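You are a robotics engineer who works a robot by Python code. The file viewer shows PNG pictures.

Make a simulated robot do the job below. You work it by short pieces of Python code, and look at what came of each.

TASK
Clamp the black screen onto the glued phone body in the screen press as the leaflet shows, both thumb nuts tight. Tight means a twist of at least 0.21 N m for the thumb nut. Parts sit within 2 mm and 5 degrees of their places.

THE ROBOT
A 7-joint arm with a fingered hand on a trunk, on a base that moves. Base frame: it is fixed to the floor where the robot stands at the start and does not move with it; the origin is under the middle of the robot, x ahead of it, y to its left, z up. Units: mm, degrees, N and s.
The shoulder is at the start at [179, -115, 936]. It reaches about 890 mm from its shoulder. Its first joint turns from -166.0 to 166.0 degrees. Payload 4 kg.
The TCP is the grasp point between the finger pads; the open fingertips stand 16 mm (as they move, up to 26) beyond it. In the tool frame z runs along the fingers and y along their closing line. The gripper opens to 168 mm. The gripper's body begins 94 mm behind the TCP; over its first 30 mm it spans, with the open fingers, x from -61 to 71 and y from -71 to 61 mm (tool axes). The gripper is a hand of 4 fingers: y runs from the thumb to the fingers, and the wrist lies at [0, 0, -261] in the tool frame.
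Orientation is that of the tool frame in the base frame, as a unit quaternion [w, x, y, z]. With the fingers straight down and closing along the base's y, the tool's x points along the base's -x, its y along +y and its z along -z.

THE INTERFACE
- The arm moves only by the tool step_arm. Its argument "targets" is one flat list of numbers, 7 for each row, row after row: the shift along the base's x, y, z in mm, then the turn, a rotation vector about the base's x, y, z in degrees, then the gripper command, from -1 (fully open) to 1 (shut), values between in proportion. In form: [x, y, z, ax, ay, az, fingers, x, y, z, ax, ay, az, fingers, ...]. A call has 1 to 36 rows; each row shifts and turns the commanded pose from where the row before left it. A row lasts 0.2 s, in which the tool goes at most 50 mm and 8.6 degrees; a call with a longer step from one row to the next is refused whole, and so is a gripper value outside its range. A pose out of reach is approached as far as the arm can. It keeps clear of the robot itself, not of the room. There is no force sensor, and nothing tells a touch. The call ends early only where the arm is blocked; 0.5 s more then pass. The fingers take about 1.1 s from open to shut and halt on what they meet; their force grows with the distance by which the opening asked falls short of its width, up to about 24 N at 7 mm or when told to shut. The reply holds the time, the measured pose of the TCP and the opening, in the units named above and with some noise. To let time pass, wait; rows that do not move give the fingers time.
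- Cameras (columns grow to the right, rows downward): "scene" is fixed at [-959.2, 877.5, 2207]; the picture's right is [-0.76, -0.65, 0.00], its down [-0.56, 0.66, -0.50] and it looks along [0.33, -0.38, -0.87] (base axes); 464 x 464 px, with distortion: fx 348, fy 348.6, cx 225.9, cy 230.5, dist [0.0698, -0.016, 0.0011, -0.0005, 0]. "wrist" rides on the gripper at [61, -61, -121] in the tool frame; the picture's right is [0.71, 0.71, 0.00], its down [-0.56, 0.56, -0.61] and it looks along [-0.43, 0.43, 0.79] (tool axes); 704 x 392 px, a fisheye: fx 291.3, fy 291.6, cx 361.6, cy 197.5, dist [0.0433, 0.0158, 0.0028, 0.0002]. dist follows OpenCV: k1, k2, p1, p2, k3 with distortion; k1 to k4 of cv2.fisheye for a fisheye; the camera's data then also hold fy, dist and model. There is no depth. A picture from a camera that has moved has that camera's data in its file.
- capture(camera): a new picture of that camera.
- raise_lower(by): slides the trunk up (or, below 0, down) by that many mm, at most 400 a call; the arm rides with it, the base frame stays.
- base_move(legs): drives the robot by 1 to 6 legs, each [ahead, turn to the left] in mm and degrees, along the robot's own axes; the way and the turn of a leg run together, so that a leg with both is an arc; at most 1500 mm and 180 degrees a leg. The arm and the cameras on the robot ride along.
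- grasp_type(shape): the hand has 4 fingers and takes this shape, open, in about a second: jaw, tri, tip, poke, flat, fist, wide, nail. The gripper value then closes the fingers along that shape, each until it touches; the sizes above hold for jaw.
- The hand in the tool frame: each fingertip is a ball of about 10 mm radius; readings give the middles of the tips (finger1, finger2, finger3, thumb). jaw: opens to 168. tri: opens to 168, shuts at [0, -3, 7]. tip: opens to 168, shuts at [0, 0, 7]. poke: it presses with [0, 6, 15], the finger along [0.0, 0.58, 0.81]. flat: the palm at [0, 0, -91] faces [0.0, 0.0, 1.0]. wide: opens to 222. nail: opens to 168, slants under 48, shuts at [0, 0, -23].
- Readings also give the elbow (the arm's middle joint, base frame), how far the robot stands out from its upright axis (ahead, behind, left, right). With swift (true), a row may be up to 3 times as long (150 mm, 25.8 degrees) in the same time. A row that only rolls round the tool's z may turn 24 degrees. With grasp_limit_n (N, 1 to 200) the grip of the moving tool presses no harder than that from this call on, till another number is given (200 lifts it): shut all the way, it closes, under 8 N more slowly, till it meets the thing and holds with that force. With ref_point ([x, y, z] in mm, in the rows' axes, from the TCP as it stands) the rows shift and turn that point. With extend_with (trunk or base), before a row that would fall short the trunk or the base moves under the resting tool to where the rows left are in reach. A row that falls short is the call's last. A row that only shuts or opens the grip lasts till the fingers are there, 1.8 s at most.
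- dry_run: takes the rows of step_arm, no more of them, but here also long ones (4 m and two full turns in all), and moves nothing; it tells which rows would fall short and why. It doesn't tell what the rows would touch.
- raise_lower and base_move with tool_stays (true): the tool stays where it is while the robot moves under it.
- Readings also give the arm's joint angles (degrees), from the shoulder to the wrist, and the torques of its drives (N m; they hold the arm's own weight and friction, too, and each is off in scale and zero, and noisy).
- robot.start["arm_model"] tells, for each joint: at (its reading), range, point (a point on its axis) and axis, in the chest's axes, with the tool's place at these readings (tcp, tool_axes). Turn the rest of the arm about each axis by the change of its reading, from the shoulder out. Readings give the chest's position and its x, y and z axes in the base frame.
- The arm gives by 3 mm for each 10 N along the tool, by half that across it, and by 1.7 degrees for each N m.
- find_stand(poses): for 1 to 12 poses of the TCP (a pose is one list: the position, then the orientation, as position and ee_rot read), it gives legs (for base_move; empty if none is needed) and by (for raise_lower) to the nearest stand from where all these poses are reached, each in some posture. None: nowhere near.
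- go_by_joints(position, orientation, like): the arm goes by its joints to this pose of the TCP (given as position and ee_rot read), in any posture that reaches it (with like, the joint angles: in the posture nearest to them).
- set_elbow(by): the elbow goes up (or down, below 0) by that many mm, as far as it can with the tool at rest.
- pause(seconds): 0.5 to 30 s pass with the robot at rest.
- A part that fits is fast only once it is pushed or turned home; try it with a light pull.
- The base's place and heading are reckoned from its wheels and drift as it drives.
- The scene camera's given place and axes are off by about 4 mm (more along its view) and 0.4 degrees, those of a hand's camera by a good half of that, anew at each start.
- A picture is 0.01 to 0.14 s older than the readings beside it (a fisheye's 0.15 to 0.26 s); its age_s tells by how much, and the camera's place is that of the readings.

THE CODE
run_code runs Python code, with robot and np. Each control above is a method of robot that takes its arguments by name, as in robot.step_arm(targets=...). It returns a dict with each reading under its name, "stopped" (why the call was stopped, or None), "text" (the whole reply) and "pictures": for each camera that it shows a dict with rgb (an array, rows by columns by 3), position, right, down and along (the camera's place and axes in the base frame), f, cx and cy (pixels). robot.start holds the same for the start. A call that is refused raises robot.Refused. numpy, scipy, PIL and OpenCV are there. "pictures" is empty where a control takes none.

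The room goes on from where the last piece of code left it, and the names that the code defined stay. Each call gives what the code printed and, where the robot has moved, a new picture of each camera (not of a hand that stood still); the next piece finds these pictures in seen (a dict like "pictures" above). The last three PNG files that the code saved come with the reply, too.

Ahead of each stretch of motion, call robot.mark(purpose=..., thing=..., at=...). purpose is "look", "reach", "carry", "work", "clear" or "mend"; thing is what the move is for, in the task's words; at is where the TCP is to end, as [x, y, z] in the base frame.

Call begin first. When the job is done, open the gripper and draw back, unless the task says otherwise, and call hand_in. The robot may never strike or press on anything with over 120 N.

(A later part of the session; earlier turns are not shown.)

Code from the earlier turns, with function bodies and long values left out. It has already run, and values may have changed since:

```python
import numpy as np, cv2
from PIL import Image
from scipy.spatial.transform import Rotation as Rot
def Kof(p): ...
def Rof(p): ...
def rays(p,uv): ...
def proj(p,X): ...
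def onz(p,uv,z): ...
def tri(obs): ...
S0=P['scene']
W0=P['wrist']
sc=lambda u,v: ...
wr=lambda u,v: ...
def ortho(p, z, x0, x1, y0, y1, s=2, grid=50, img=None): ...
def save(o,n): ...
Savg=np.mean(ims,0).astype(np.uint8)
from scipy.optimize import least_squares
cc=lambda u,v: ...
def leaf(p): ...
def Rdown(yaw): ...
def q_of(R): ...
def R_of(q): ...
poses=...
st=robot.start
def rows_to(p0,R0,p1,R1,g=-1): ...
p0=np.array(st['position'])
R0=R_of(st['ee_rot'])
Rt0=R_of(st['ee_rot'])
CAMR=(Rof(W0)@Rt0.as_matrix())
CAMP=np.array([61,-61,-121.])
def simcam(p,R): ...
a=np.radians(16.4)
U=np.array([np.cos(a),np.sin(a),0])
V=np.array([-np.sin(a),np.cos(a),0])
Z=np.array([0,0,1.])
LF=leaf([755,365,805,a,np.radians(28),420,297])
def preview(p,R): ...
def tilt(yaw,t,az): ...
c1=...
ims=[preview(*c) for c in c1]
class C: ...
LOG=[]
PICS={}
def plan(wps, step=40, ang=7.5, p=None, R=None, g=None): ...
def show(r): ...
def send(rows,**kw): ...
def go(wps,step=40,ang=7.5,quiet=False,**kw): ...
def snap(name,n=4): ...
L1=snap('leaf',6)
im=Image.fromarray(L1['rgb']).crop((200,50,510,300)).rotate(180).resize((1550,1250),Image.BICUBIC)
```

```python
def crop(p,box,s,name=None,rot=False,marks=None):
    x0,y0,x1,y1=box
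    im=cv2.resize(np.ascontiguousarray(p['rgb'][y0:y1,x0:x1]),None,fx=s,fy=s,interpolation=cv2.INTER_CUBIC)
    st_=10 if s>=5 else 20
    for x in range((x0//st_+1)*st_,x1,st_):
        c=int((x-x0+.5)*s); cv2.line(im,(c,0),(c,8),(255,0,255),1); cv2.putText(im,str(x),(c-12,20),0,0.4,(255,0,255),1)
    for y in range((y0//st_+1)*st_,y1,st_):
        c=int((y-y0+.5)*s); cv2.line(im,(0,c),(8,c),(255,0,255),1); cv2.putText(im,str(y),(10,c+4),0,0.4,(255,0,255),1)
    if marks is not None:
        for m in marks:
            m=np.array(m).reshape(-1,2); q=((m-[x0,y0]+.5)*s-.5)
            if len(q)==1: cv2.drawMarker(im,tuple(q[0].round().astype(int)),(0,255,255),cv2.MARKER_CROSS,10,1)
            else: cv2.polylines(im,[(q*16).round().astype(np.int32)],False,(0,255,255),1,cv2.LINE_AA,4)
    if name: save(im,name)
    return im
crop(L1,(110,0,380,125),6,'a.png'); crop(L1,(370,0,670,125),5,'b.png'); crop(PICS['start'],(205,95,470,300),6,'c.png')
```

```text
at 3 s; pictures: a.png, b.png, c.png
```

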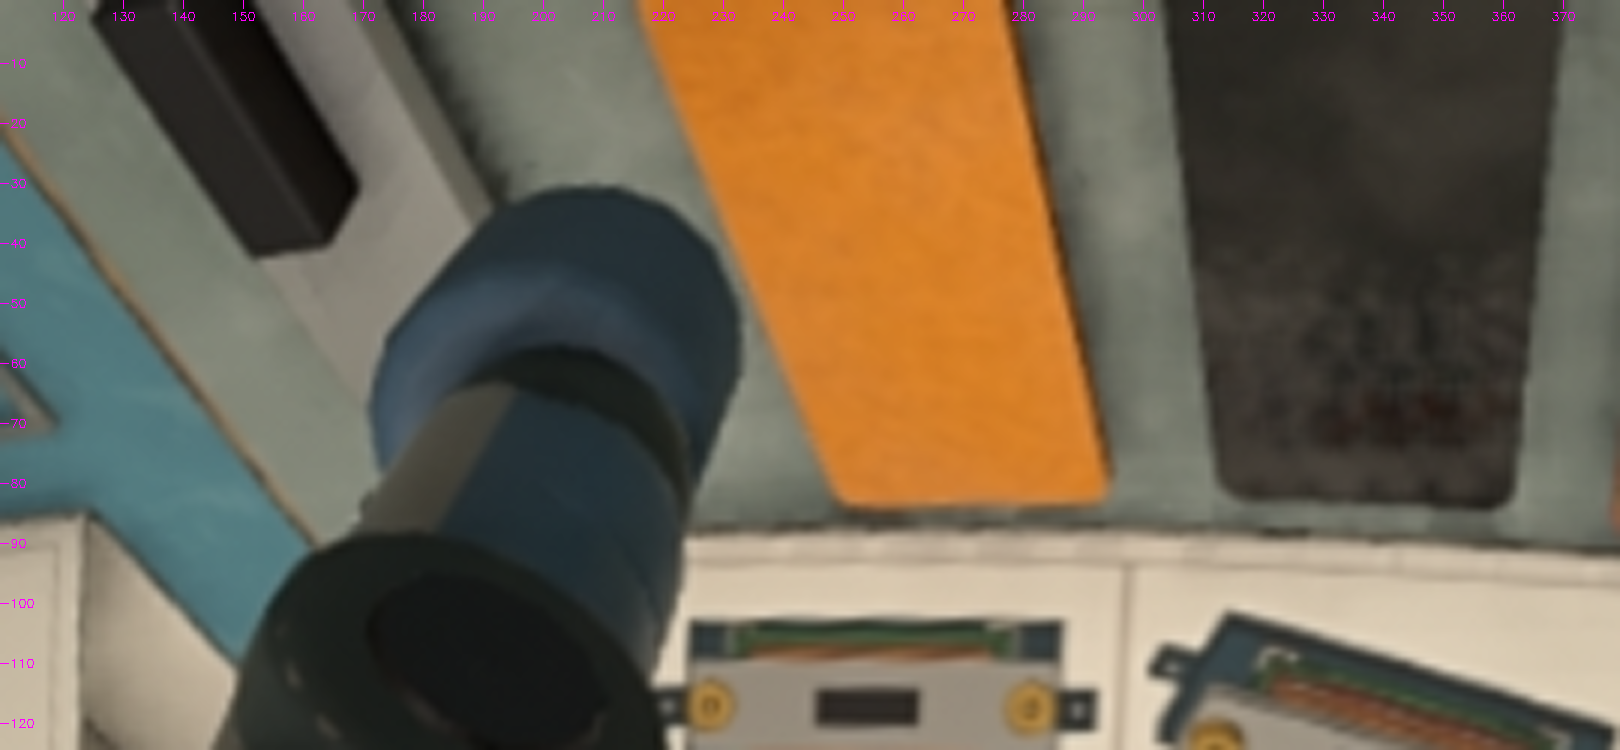

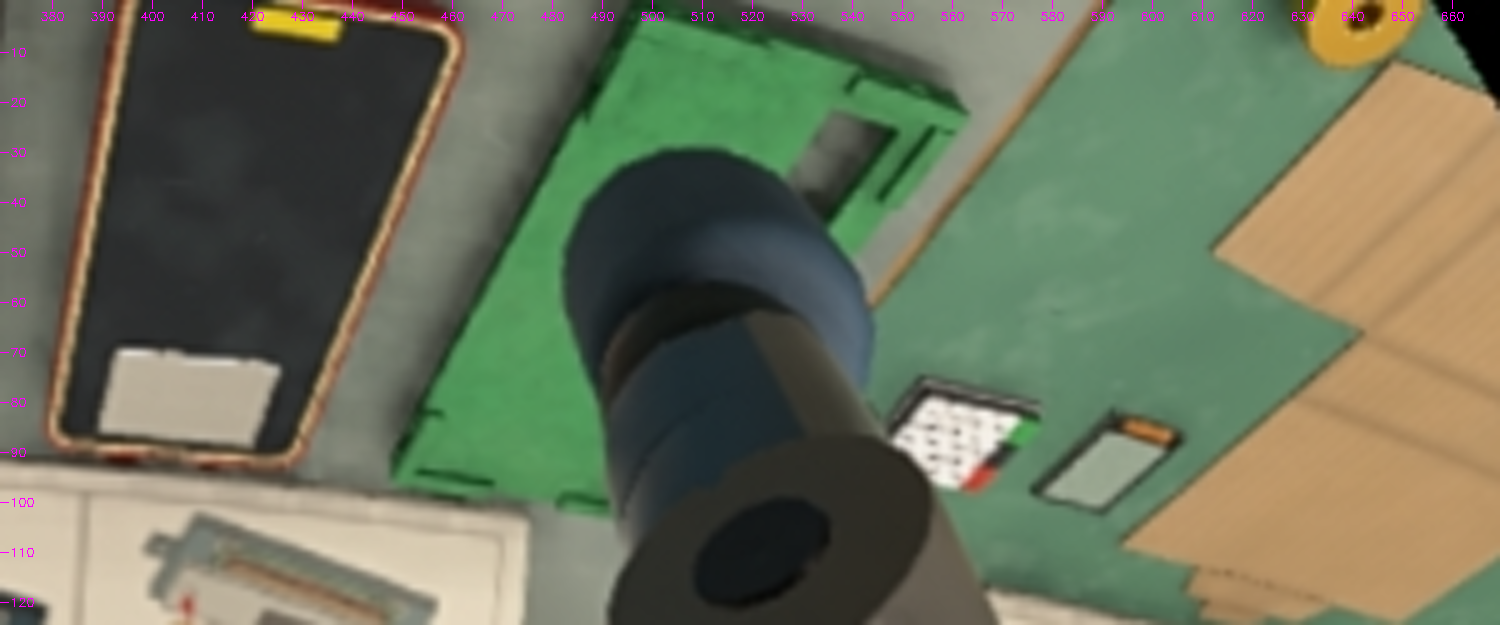

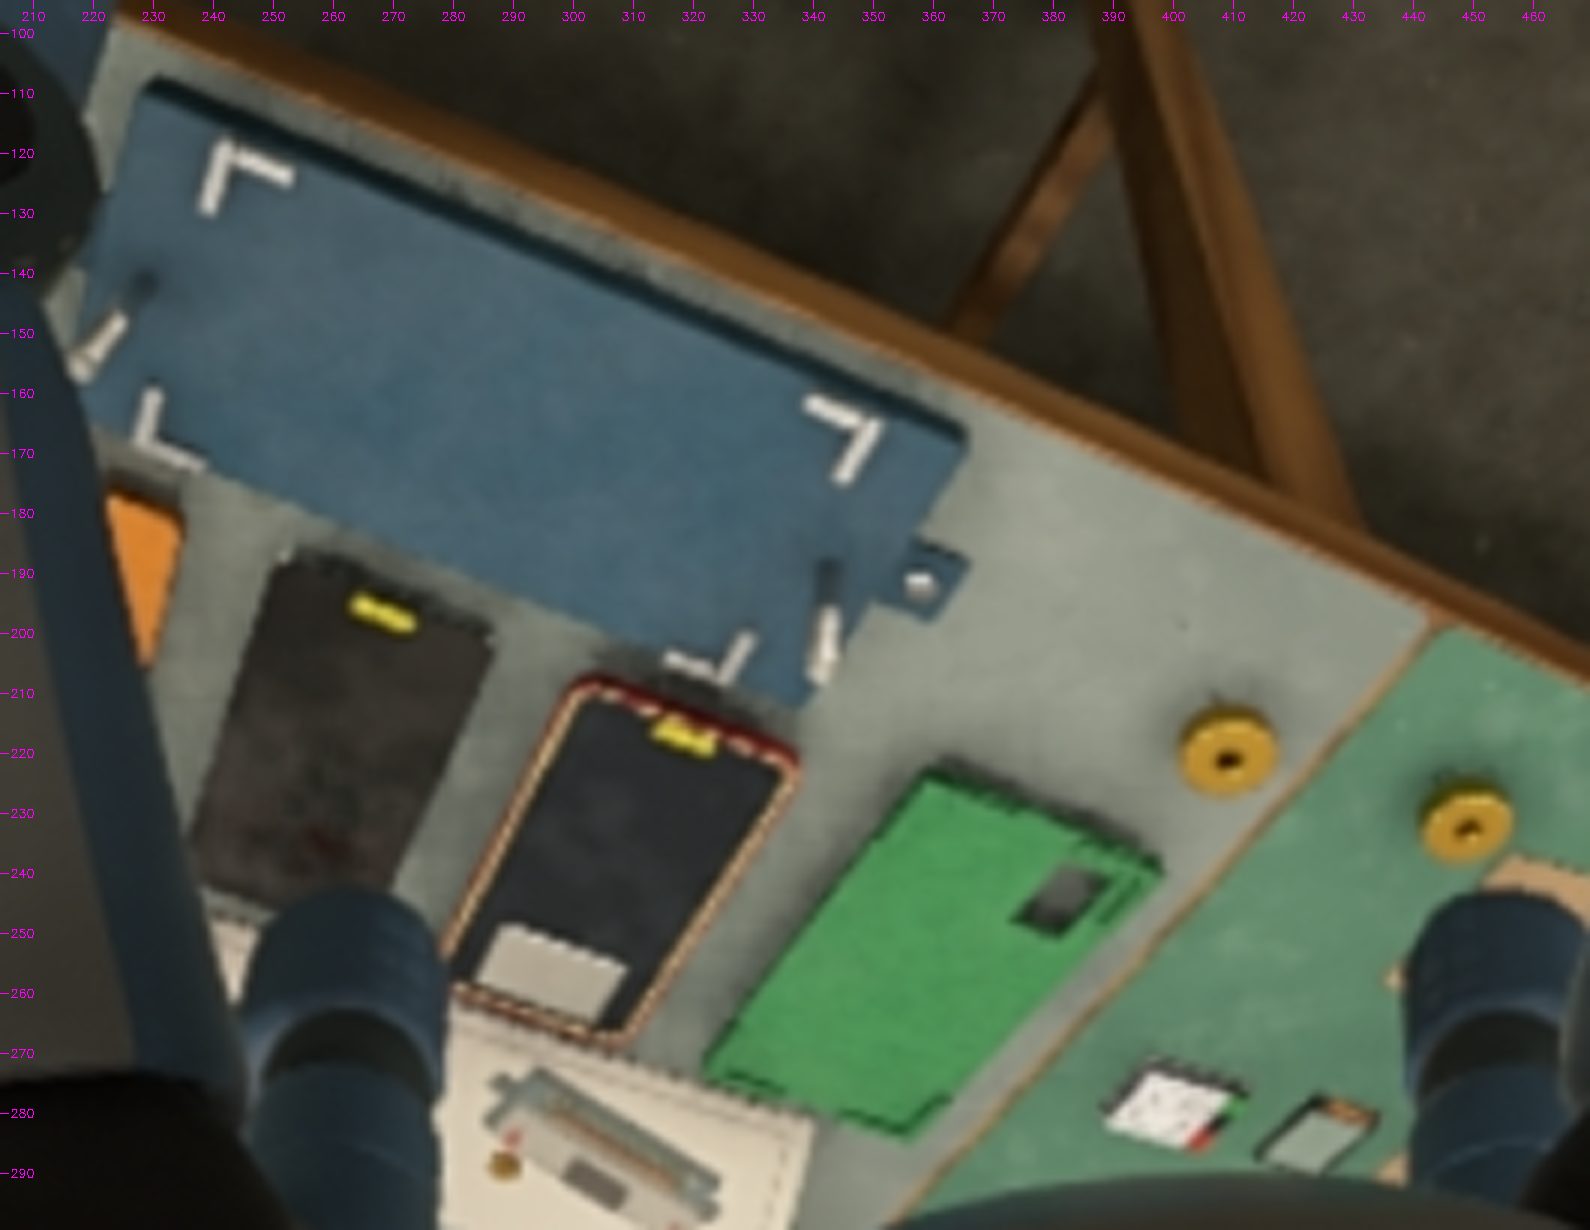

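```python
W0=PICS['start']
def px(box,s): return lambda u,v:(box[0]+(u+.5)/s-.5,box[1]+(v+.5)/s-.5)
A=px((110,0),6);B=px((370,0),5);Cc=px((205,95),6)
M=[('body yellow',B(297,24),Cc(684,737)),
('grey a',B(116,349),Cc(508,925)),('grey b',B(280,365),Cc(628,967)),('grey c',B(255,447),Cc(590,1023)),('grey d',B(98,433),Cc(474,980)),
('green near L',B(968,112),Cc(1163,872)),('green far R',B(392,478),Cc(703,1070)),
('hole a',B(833,110),Cc(1066,863)),('hole b',B(897,127),Cc(1112,877)),
('leaf BL',B(529,512),Cc(815,1118)),('key red',B(982,478),Cc(1202,1140)),('orange lcd',B(1150,432),Cc(1349,1112)),('card',B(1395,60),Cc(1508,854)),
('nut2',B(1366,14),Cc(1467,828)),('scr far R',A(1215,497),Cc(185,872))]
for n,a_,b_ in M: print(n,*tri([(L1,a_),(W0,b_)]))
save(ortho(L1,800,550,950,-250,450,2.2),'a.png')
```

```text
body yellow [626.49 194.21 801.4 ] [array([-0.5, -0.2]), array([0.3, 0.2])]
grey a [753.81 213.   786.21] [array([0.6, 0. ]), array([-0.4, -0.1])]
grey b [735.03 255.2  790.78] [array([-0.1, -0.1]), array([0.1, 0.1])]
grey c [748.31 252.27 812.12] [array([-0.5, -0.6]), array([0.2, 0.5])]
grey d [824.69 239.99 754.39] [array([0., 0.]), array([-0., -0.])]
green near L [557.96 337.43 808.14] [array([-0.4, -0.7]), array([0.2, 0.5])]
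green far R [757.91 309.65 795.62] [array([-0.2, -0.6]), array([0.1, 0.5])]
hole a [579.58 314.65 803.5 ] [array([-0.1, -0.1]), array([0. , 0.1])]
hole b [572.89 329.72 804.98] [array([-0.3, -0.5]), array([0.1, 0.3])]
leaf BL [748.37 357.83 797.45] [array([-0.1, -0.7]), array([-0. ,  0.5])]
key red [649.03 470.98 801.68] [array([-0.1, -0.5]), array([-0. ,  0.3])]
orange lcd [602.13 506.38 796.46] [array([-0.1, -0.7]), array([0. , 0.4])]
card [477.26 426.06 797.08] [array([-0.2, -0.6]), array([0.1, 0.4])]
nut2 [475.93 393.47 808.14] [array([-0.2, -0.6]), array([0.1, 0.3])]
scr far R [783.4  105.12 820.32] [array([ 0.6, -1.6]), array([-0.7,  0.9])]
at 3 s; pictures: a.png
```

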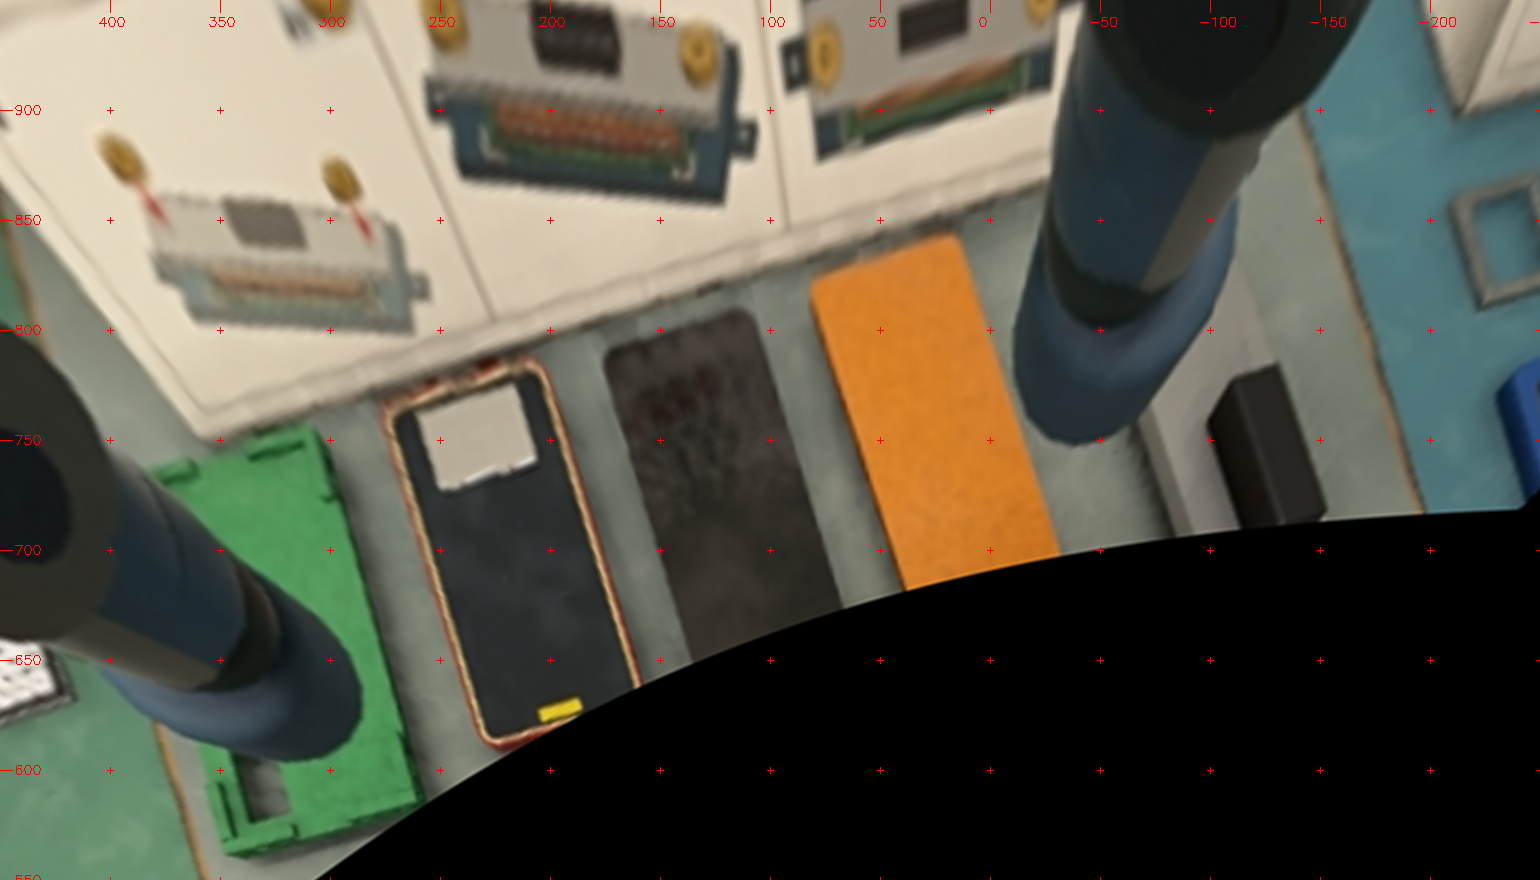

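```python
YAW=16.4-45
robot.mark(purpose='reach',thing='green mould',at=[590,150,935])
r=go([([590,150,935],Rdown(YAW),-1)])
M1=snap('mid',6)
save(ortho(M1,800,450,850,-200,450,2.4),'a.png')
crop(M1,(220,0,490,260),5,'b.png')
```

```text
t 4.2 pos [589.4, 149.7, 934.2] cmd [590. 150. 935.] dRot [-0.08  0.14 -0.  ] w 167.8 stopped None
  tips [[92.8, -0.5, 7.3], [0.3, 93.3, 7.1], [-93.1, -0.4, 7.2], [0.1, -93.0, 6.6]] 
  q [-14.5, -2.0, 15.3, 94.7, 0.4, 70.2, -45.3] tau [-0.28, 0.25, -13.32, -8.01, 0.08, -0.15, -0.03] chest [-0.2, -0.6, 1015.1]
at 4 s; pictures: scene, wrist, a.png, b.png
```

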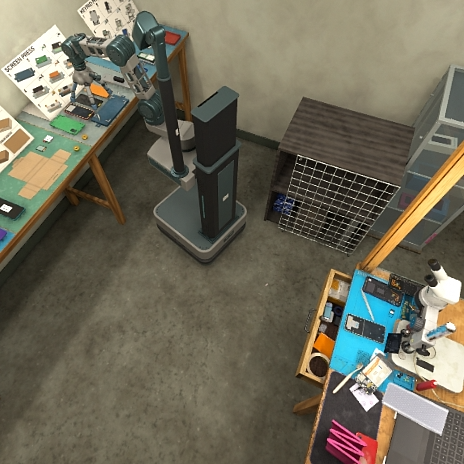

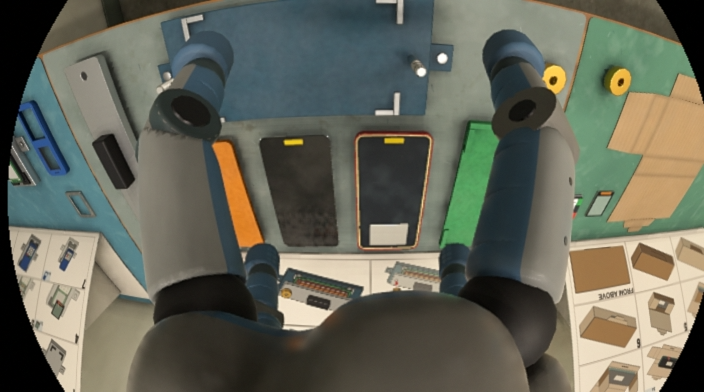

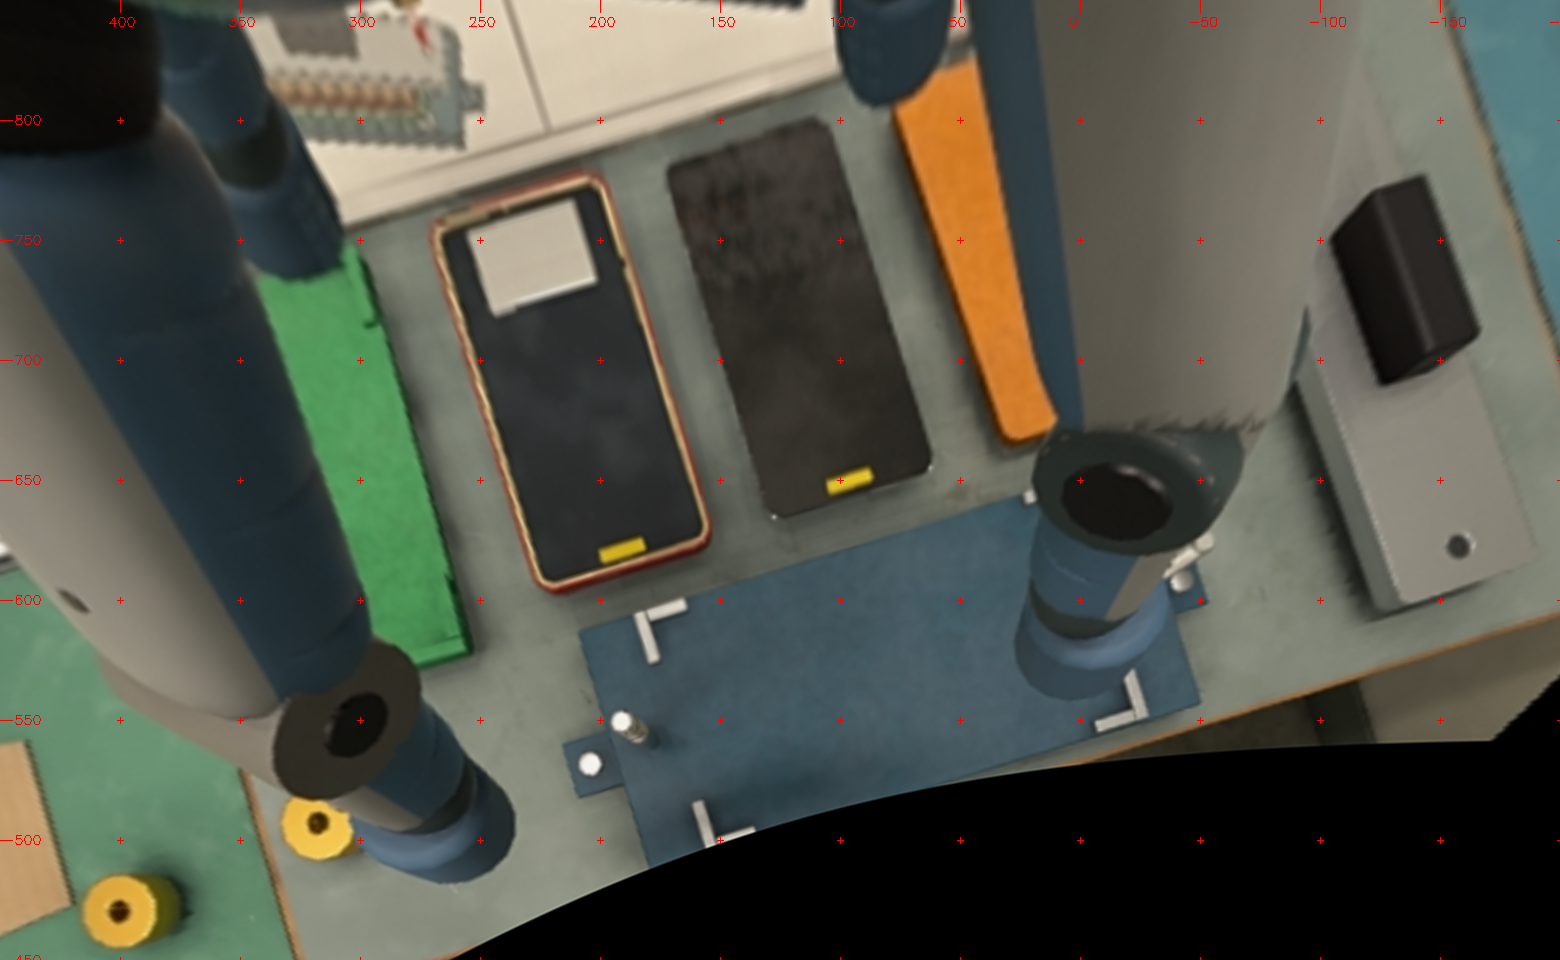

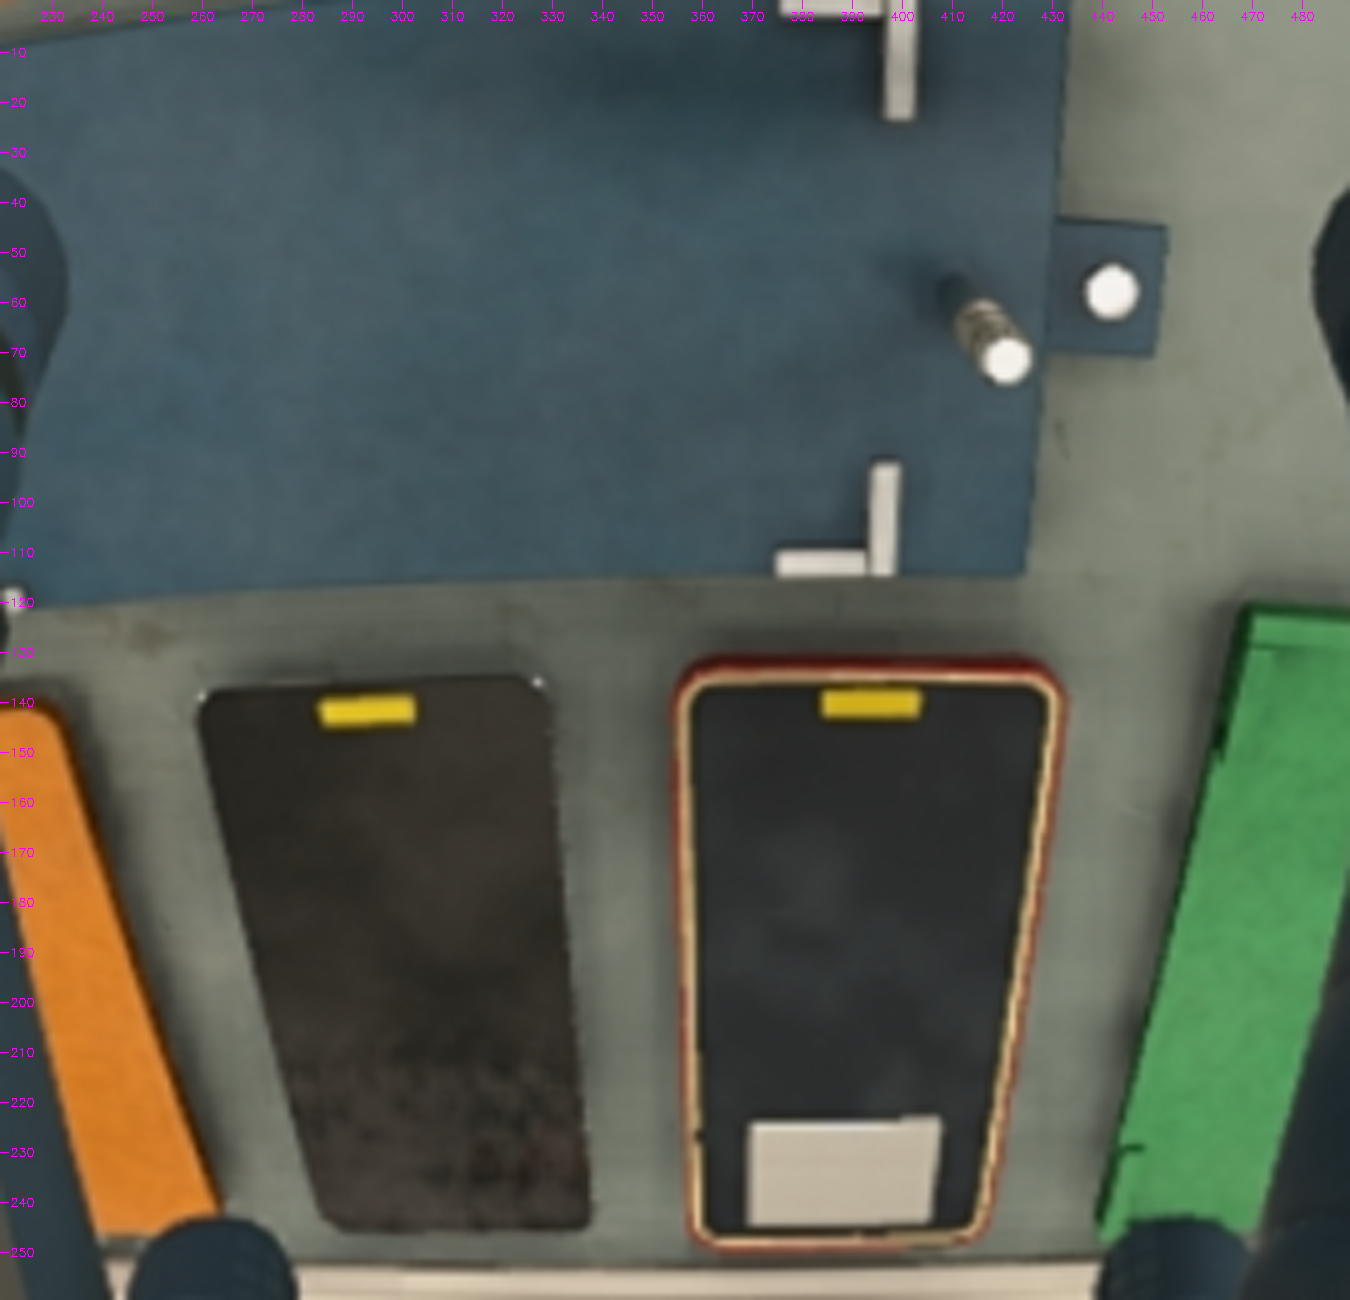

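```python
crop(M1,(510,10,704,240),6,'a.png'); crop(M1,(30,0,240,240),6,'b.png'); crop(W0,(130,60,260,200),8,'c.png')
```

```text
at 4 s; pictures: a.png, b.png, c.png
```

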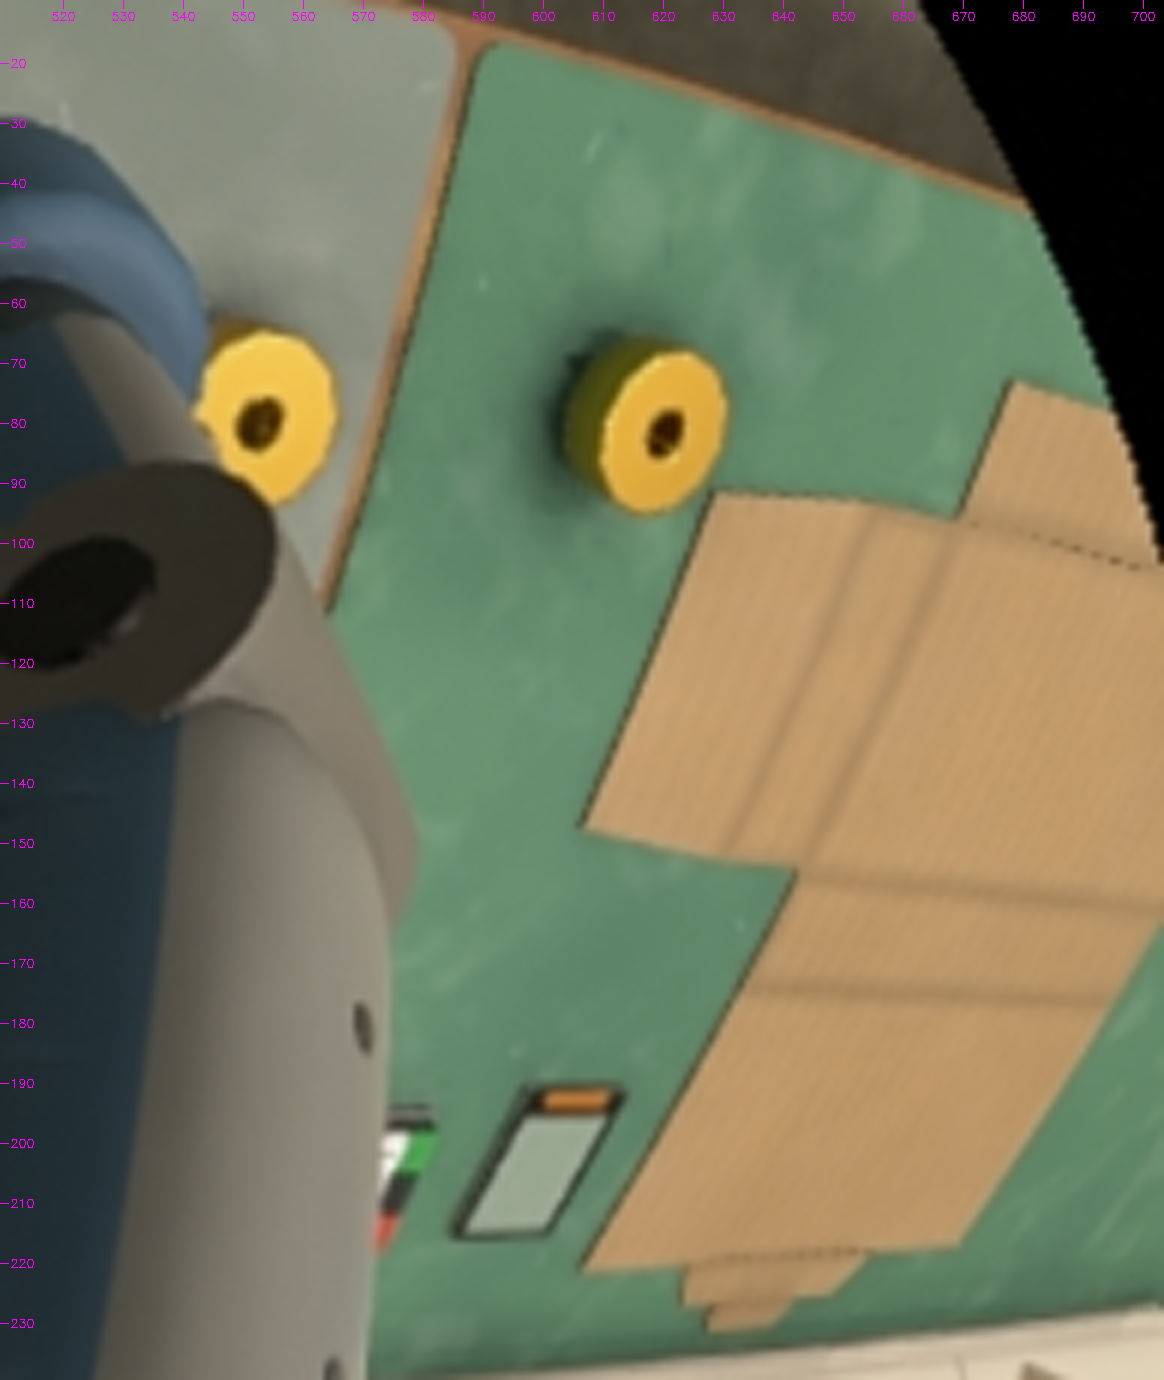

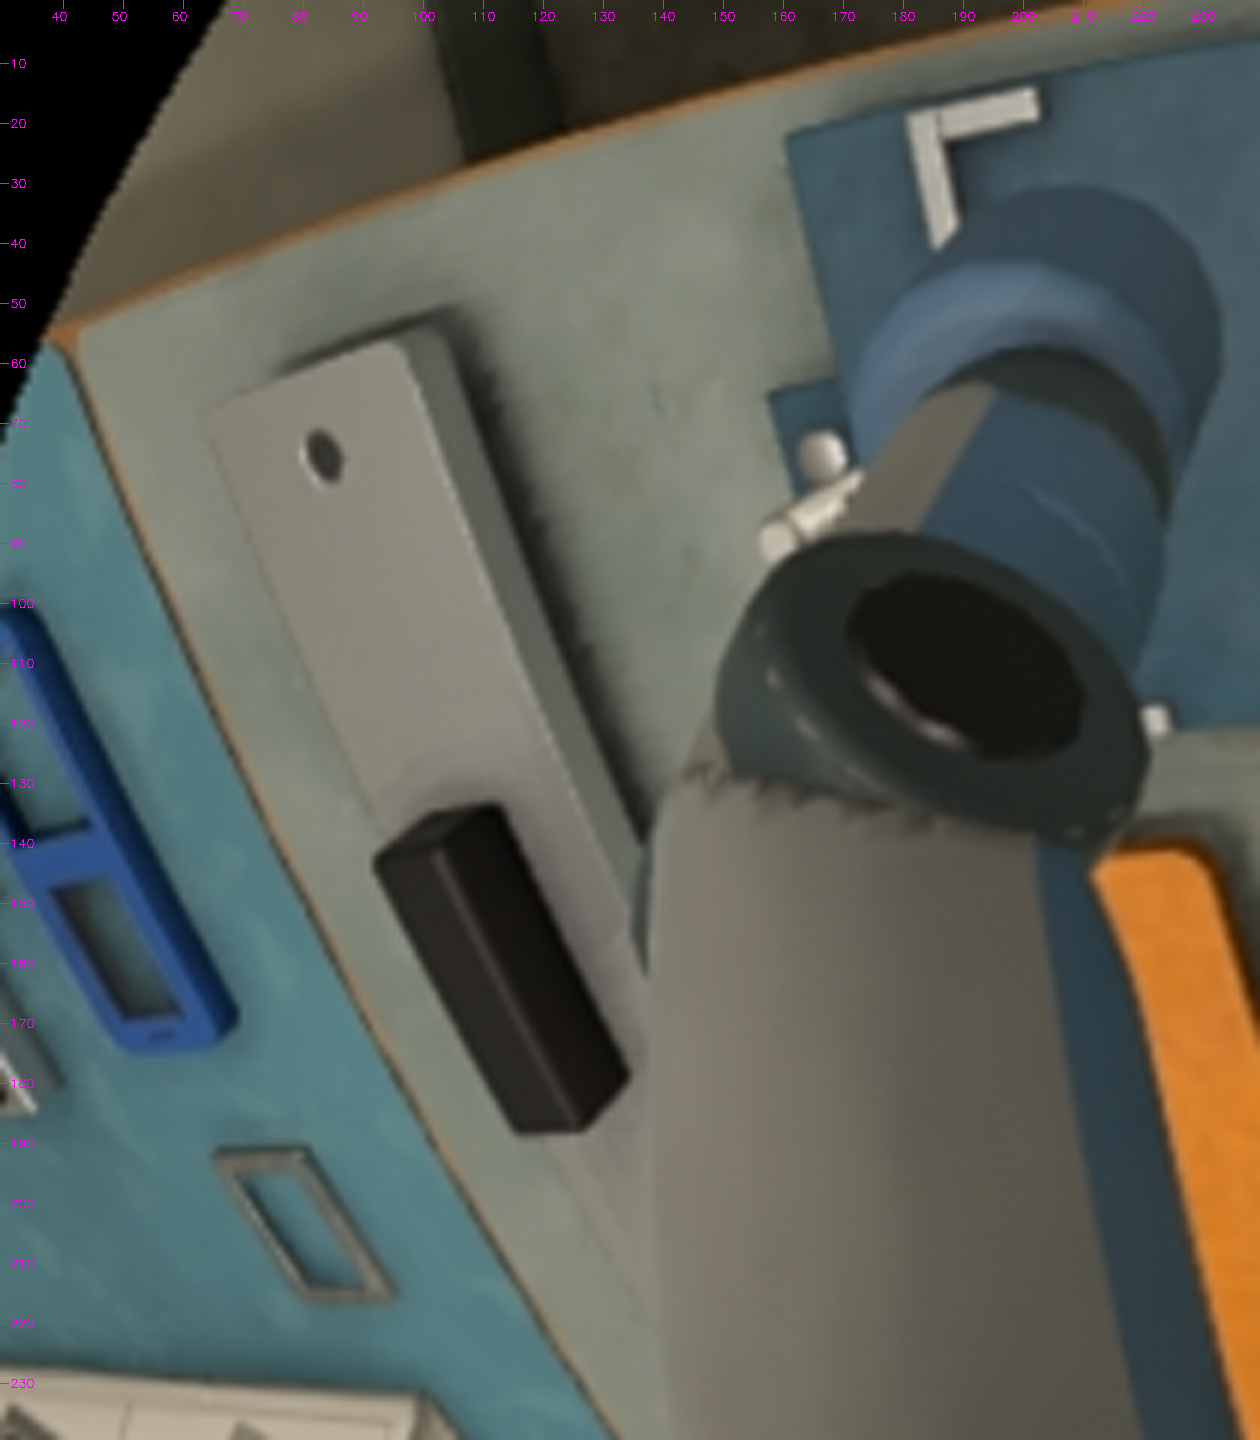

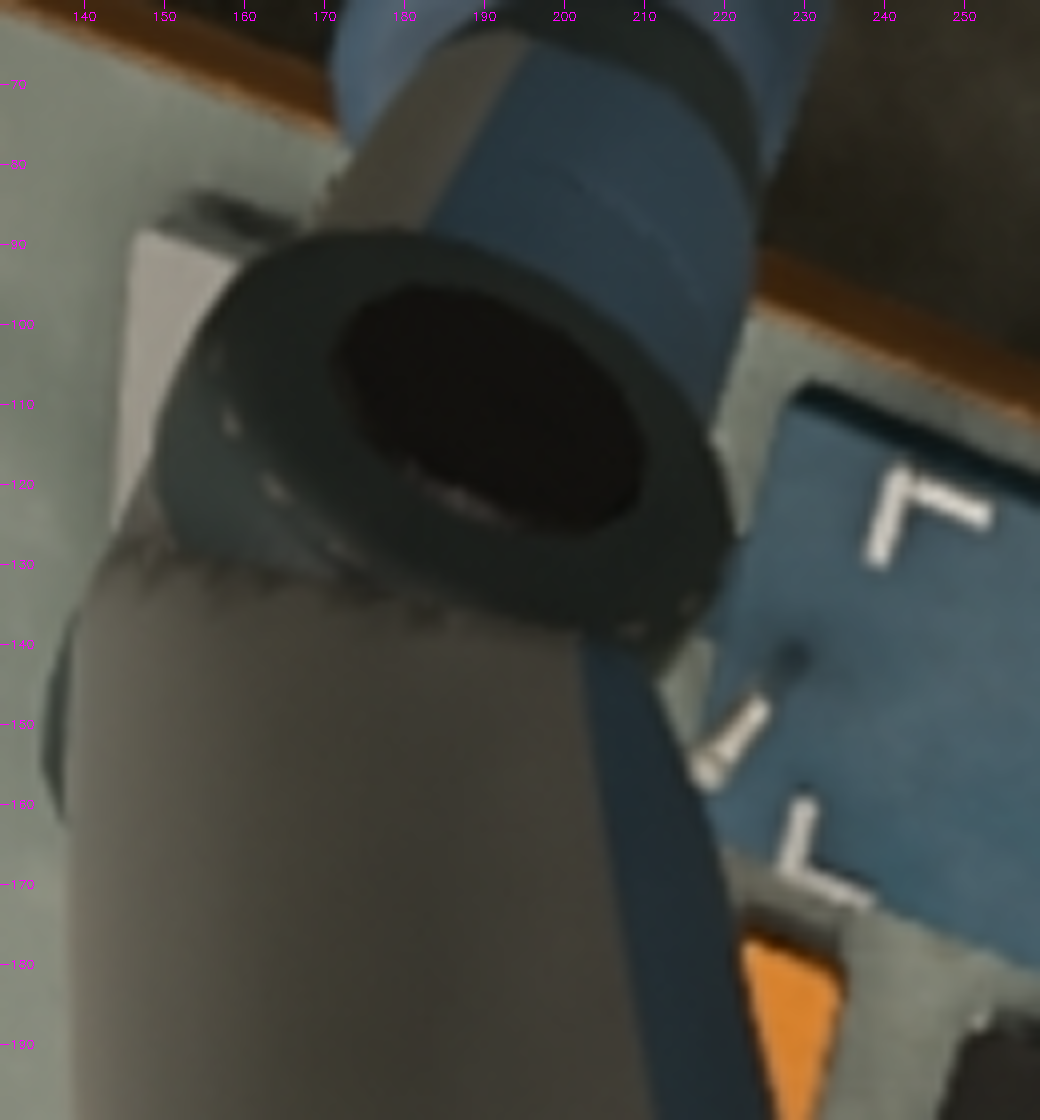

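```python
D=px((220,0),5);E=px((510,10),6);F=px((30,0),6);G=px((130,60),8)
OBS={}
def ob(n,**k): OBS.setdefault(n,{}).update(k)
for n,a_,b_ in M[:-1]: ob(n,leaf=a_,start=b_)
ob('body yellow',mid=D(871,703)); ob('scr yellow',mid=D(367,711),start=Cc(383,613))
ob('grey a',mid=D(750,1123));ob('grey b',mid=D(941,1117));ob('grey c',mid=D(933,1222));ob('grey d',mid=D(748,1226))
ob('studL',mid=D(1006,360),start=Cc(821,674)); ob('studR',mid=F(778,542),start=G(707,775))
ob('boltL',mid=D(1111,291),start=Cc(920,585)); ob('earL1',mid=D(1167,227),start=Cc(972,565)); ob('earL2',mid=D(1153,357),start=Cc(931,622))
ob('base farL',mid=D(1024,576),start=Cc(800,711)); ob('base nearR',mid=F(785,135),start=G(788,405))
ob('g farL end',mid=D(886,463),start=Cc(748,634)); ob('g farL end2',mid=D(777,564),start=Cc(665,657)); ob('g nearL end',mid=D(900,120),start=Cc(840,482))
ob('g nearR end2',mid=F(1038,102),start=G(992,518)); ob('g nearR c',mid=F(906,116),start=G(895,464))
ob('nut1',mid=E(261,424),start=Cc(1229,759)); ob('nut2',mid=E(665,434))
ob('card',mid=E(713,490)); ob('card2',mid=E(582,828),leaf=B(1213,251)); ob('card3',mid=E(797,872),leaf=B(1364,333)); ob('card4',mid=E(581,1272),leaf=B(1119,545))
ob('orange lcd',mid=E(577,1101)); ob('mat gap',mid=E(472,40),start=Cc(1440,618))
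ob('bar nearR',mid=F(207,418),start=G(136,231))
ob('hdl farR',mid=F(516,1134),leaf=A(254,259)); ob('hdl farL',mid=F(585,1131),leaf=A(329,244)); ob('hdl farLb',mid=F(631,1078),leaf=A(360,186))
ob('scr hl1',mid=D(202,696),start=Cc(284,554))
CAL=np.zeros(6); DP={}
def adj(p,cal=None,dp=None):
    cal=CAL if cal is None else cal
    d=dict(p); R=Rot.from_rotvec(cal[:3],degrees=True).as_matrix()@Rof(p)
    pos=np.array(p['position'])+cal[3:]@Rof(p)
    if dp is not None:
        R=R@Rot.from_rotvec(dp[:3],degrees=True).as_matrix().T; pos=pos+dp[3:]
    d['right'],d['down'],d['along']=R; d['position']=pos; return d
def cam(n): return adj(PICS[n],CAL,DP.get(n))
def bundle(verbose=True,extra=None):
    global CAL,DP,PT
    names=[n for n in OBS if len(OBS[n])>1]; pics=sorted({k for n in names for k in OBS[n]})
    X0=np.array([tri([(PICS[k],uv) for k,uv in OBS[n].items()])[0] for n in names])
    idx={k:[i for i,n in enumerate(names) if k in OBS[n]] for k in pics}
    uvs={k:np.array([OBS[names[i]][k] for i in idx[k]]) for k in pics}
    def f(x):
        cal=x[:6]; dps=x[6:6+6*len(pics)].reshape(-1,6); X=x[6+6*len(pics):].reshape(-1,3)
        res=[cal[:3]/0.25,cal[3:]/2.0,(dps[:,:3]/0.08).ravel(),(dps[:,3:]/0.5).ravel()]
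        for j,k in enumerate(pics): res.append(((proj(adj(PICS[k],cal,dps[j]),X[idx[k]])-uvs[k])/0.35).ravel())
        if extra: res.append(extra(dict(zip(names,X)),cal))
        return np.concatenate(res)
    r=least_squares(f,np.r_[np.zeros(6+6*len(pics)),X0.ravel()],loss='soft_l1',f_scale=2)
    CAL=r.x[:6]; DP=dict(zip(pics,r.x[6:6+6*len(pics)].reshape(-1,6))); PT=dict(zip(names,r.x[6+6*len(pics):].reshape(-1,3)))
    sd=np.sqrt(np.diag(np.linalg.inv(r.jac.T@r.jac)))
    print('CAL',CAL,'sd',sd[:6])
    if verbose:
        for k in pics: print(k,DP[k])
        for i,n in enumerate(names): print(n,PT[n],'uv',np.array([PT[n]@U,PT[n]@V]),'sdz %.1f'%sd[6+6*len(pics)+3*i+2],{k:round(float(np.linalg.norm(proj(cam(k),PT[n])[0]-uv)),1) for k,uv in OBS[n].items()})
bundle()
```

```text
CAL [-0.08 -0.21 -0.05  0.15  1.12 -3.89] sd [0.15 0.13 0.15 1.86 1.3  1.35]
leaf [-0.01  0.12 -0.   -0.3   0.14 -0.31]
mid [ 0.04 -0.12 -0.04  0.33 -0.26  0.2 ]
start [-0.03  0.    0.07 -0.03  0.11  0.11]
body yellow [613.01 187.65 818.33] uv [641.05   6.93] sdz 2.8 {'leaf': 0.3, 'start': 0.3, 'mid': 0.2}
grey a [716.14 196.35 821.83] uv [742.44 -13.83] sdz 3.9 {'leaf': 0.3, 'start': 0.5, 'mid': 0.1}
grey b [701.61 236.21 823.2 ] uv [739.75  28.51] sdz 4.5 {'leaf': 0.3, 'start': 0.3, 'mid': 0.2}
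grey c [734.71 247.74 822.24] uv [774.76  30.22] sdz 5.3 {'leaf': 0.1, 'start': 0.8, 'mid': 0.3}
grey d [749.06 206.27 821.08] uv [776.82 -13.62] sdz 4.3 {'leaf': 0.3, 'start': 0.2, 'mid': 0.1}
green near L [550.68 331.79 816.94] uv [621.96 162.81] sdz 3.5 {'leaf': 0.0, 'start': 0.1}
green far R [738.23 298.38 812.22] uv [792.44  77.81] sdz 9.6 {'leaf': 0.0, 'start': 0.0}
hole a [571.41 308.52 812.86] uv [635.27 134.64] sdz 3.9 {'leaf': 0.3, 'start': 0.5}
hole b [565.06 323.74 814.22] uv [633.48 151.03] sdz 3.6 {'leaf': 0.1, 'start': 0.1}
leaf BL [735.17 350.27 807.89] uv [804.15 128.45] sdz 7.5 {'leaf': 0.0, 'start': 0.0}
key red [640.74 465.21 808.6 ] uv [746.02 265.37] sdz 4.4 {'leaf': 0.1, 'start': 0.2}
orange lcd [594.79 500.83 802.88] uv [711.99 312.53] sdz 3.4 {'leaf': 0.2, 'start': 0.1, 'mid': 0.2}
card [471.47 420.15 804.77] uv [570.92 269.94] sdz 2.6 {'leaf': 0.1, 'start': 0.2, 'mid': 0.2}
nut2 [470.36 388.72 815.53] uv [560.98 240.11] sdz 2.5 {'leaf': 0.3, 'start': 0.1, 'mid': 0.3}
scr yellow [643.82  97.46 812.3 ] uv [645.15 -88.28] sdz 2.6 {'mid': 0.0, 'start': 0.1}
studL [538.88 176.63 860.97] uv [566.82  17.29] sdz 2.2 {'mid': 0.1, 'start': 0.1}
studR [596.7  -11.23 861.48] uv [ 569.25 -179.25] sdz 2.0 {'mid': 0.1, 'start': 0.1}
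boltL [530.08 203.45 806.69] uv [565.95  45.51] sdz 2.5 {'mid': 0.1, 'start': 0.3}
earL1 [516.22 209.3  804.43] uv [554.31  55.04] sdz 2.5 {'mid': 0.1, 'start': 0.1}
earL2 [538.57 216.   804.36] uv [577.65  55.15] sdz 2.6 {'mid': 0.1, 'start': 0.1}
base farL [581.49 205.38 817.1 ] uv [615.82  32.85] sdz 2.8 {'mid': 0.1, 'start': 0.2}
base nearR [553.09 -40.7  816.62] uv [ 519.1  -195.21] sdz 2.1 {'mid': 0.0, 'start': 0.0}
g farL end [568.65 174.22 820.42] uv [594.7    6.58] sdz 2.6 {'mid': 0.1, 'start': 0.2}
g farL end2 [591.1  162.25 821.44] uv [612.86 -11.25] sdz 2.7 {'mid': 0.1, 'start': 0.1}
g nearL end [514.42 157.99 819.5 ] uv [538.1    6.32] sdz 2.3 {'mid': 0.0, 'start': 0.0}
g nearR end2 [543.47   2.17 819.58] uv [ 521.97 -151.36] sdz 2.1 {'mid': 0.0, 'start': 0.0}
g nearR c [547.68 -18.37 819.55] uv [ 520.21 -172.26] sdz 2.1 {'mid': 0.2, 'start': 0.4}
nut1 [505.62 309.25 816.27] uv [572.36 153.91] sdz 2.5 {'mid': 0.0, 'start': 0.1}
card2 [540.88 449.31 798.09] uv [645.73 278.32] sdz 6.1 {'mid': 0.1, 'leaf': 0.1}
card3 [524.15 520.1  800.62] uv [649.67 350.95] sdz 6.3 {'mid': 0.1, 'leaf': 0.1}
card4 [636.93 554.42 800.92] uv [767.55 352.03] sdz 11.8 {'mid': 0.1, 'leaf': 0.1}
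mat gap [433.1  324.91 799.74] uv [507.22 189.41] sdz 2.5 {'mid': 0.2, 'start': 0.4}
bar nearR [ 609.42 -167.54  820.46] uv [ 537.32 -332.78] sdz 2.3 {'mid': 0.0, 'start': 0.1}
hdl farR [ 733.49 -100.08  843.7 ] uv [ 675.39 -303.1 ] sdz 3.1 {'mid': 0.1, 'leaf': 0.1}
hdl farL [730.57 -84.54 840.47] uv [ 676.97 -287.37] sdz 3.2 {'mid': 0.1, 'leaf': 0.1}
hdl farLb [729.2  -83.92 824.83] uv [ 675.84 -286.39] sdz 3.4 {'mid': 0.0, 'leaf': 0.0}
scr hl1 [650.16  64.43 809.61] uv [ 641.9  -121.76] sdz 2.5 {'mid': 0.2, 'start': 0.3}
at 4 s; pictures: none, as the robot has not moved
```

```python
def UV(u,v,z): return U*u+V*v+Z*z
def uvof(X): X=np.array(X); return np.stack([X@U,X@V,X[...,2]],-1)
def gw(w): return 1-2*w/168.
pg=UV(707,120.3,868)
robot.mark(purpose='reach',thing='green mould',at=list(pg))
r=go([(pg,Rdown(YAW),gw(142))])
G1=snap('green1',6)
def orthouv(p,z,u0,u1,v0,v1,s=4,grid=20):
    H=int((u1-u0)*s);W=int((v1-v0)*s)
    us=u1-(np.arange(H)+.5)/s; vs=v1-(np.arange(W)+.5)/s
    X=np.repeat(us,W)[:,None]*U+np.tile(vs,H)[:,None]*V+Z*z
    uv=proj(p,X).reshape(H,W,2).astype(np.float32)
    o=cv2.remap(np.ascontiguousarray(p['rgb']),uv[...,0],uv[...,1],cv2.INTER_CUBIC)
    for x in np.arange(np.ceil(u0/grid)*grid,u1,grid):
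        r=int((u1-x)*s); cv2.putText(o,str(int(x)),(2,r+4),0,0.45,(255,0,255),1)
        for y in np.arange(np.ceil(v0/grid)*grid,v1,grid): cv2.drawMarker(o,(int((v1-y)*s),r),(255,0,255),cv2.MARKER_CROSS,6,1)
    for y in np.arange(np.ceil(v0/grid)*grid,v1,grid): cv2.putText(o,str(int(y)),(int((v1-y)*s)-12,14),0,0.45,(255,0,255),1)
    return o
crop(G1,(220,0,500,260),5,'a.png'); crop(G1,(0,0,240,240),6,'b.png');crop(G1,(490,0,704,240),6,'c.png')
```

```text
t 5.9 pos [643.0, 313.7, 868.1] cmd [644.27 315.02 868.  ] dRot [-0.25 -0.05  0.11] w 140.8 stopped None
  tips [[75.5, -0.4, 8.1], [0.2, 76.6, 7.4], [-76.1, -0.6, 7.3], [0.0, -76.0, 8.2]] 
  q [-25.1, -4.4, 45.2, 60.9, 0.6, 73.9, -32.6] tau [-0.21, 0.82, -19.16, -8.77, -0.11, 0.03, 0.06] chest [0.1, -0.2, 1015.1]
at 6 s; pictures: scene, wrist, a.png, b.png, c.png
```

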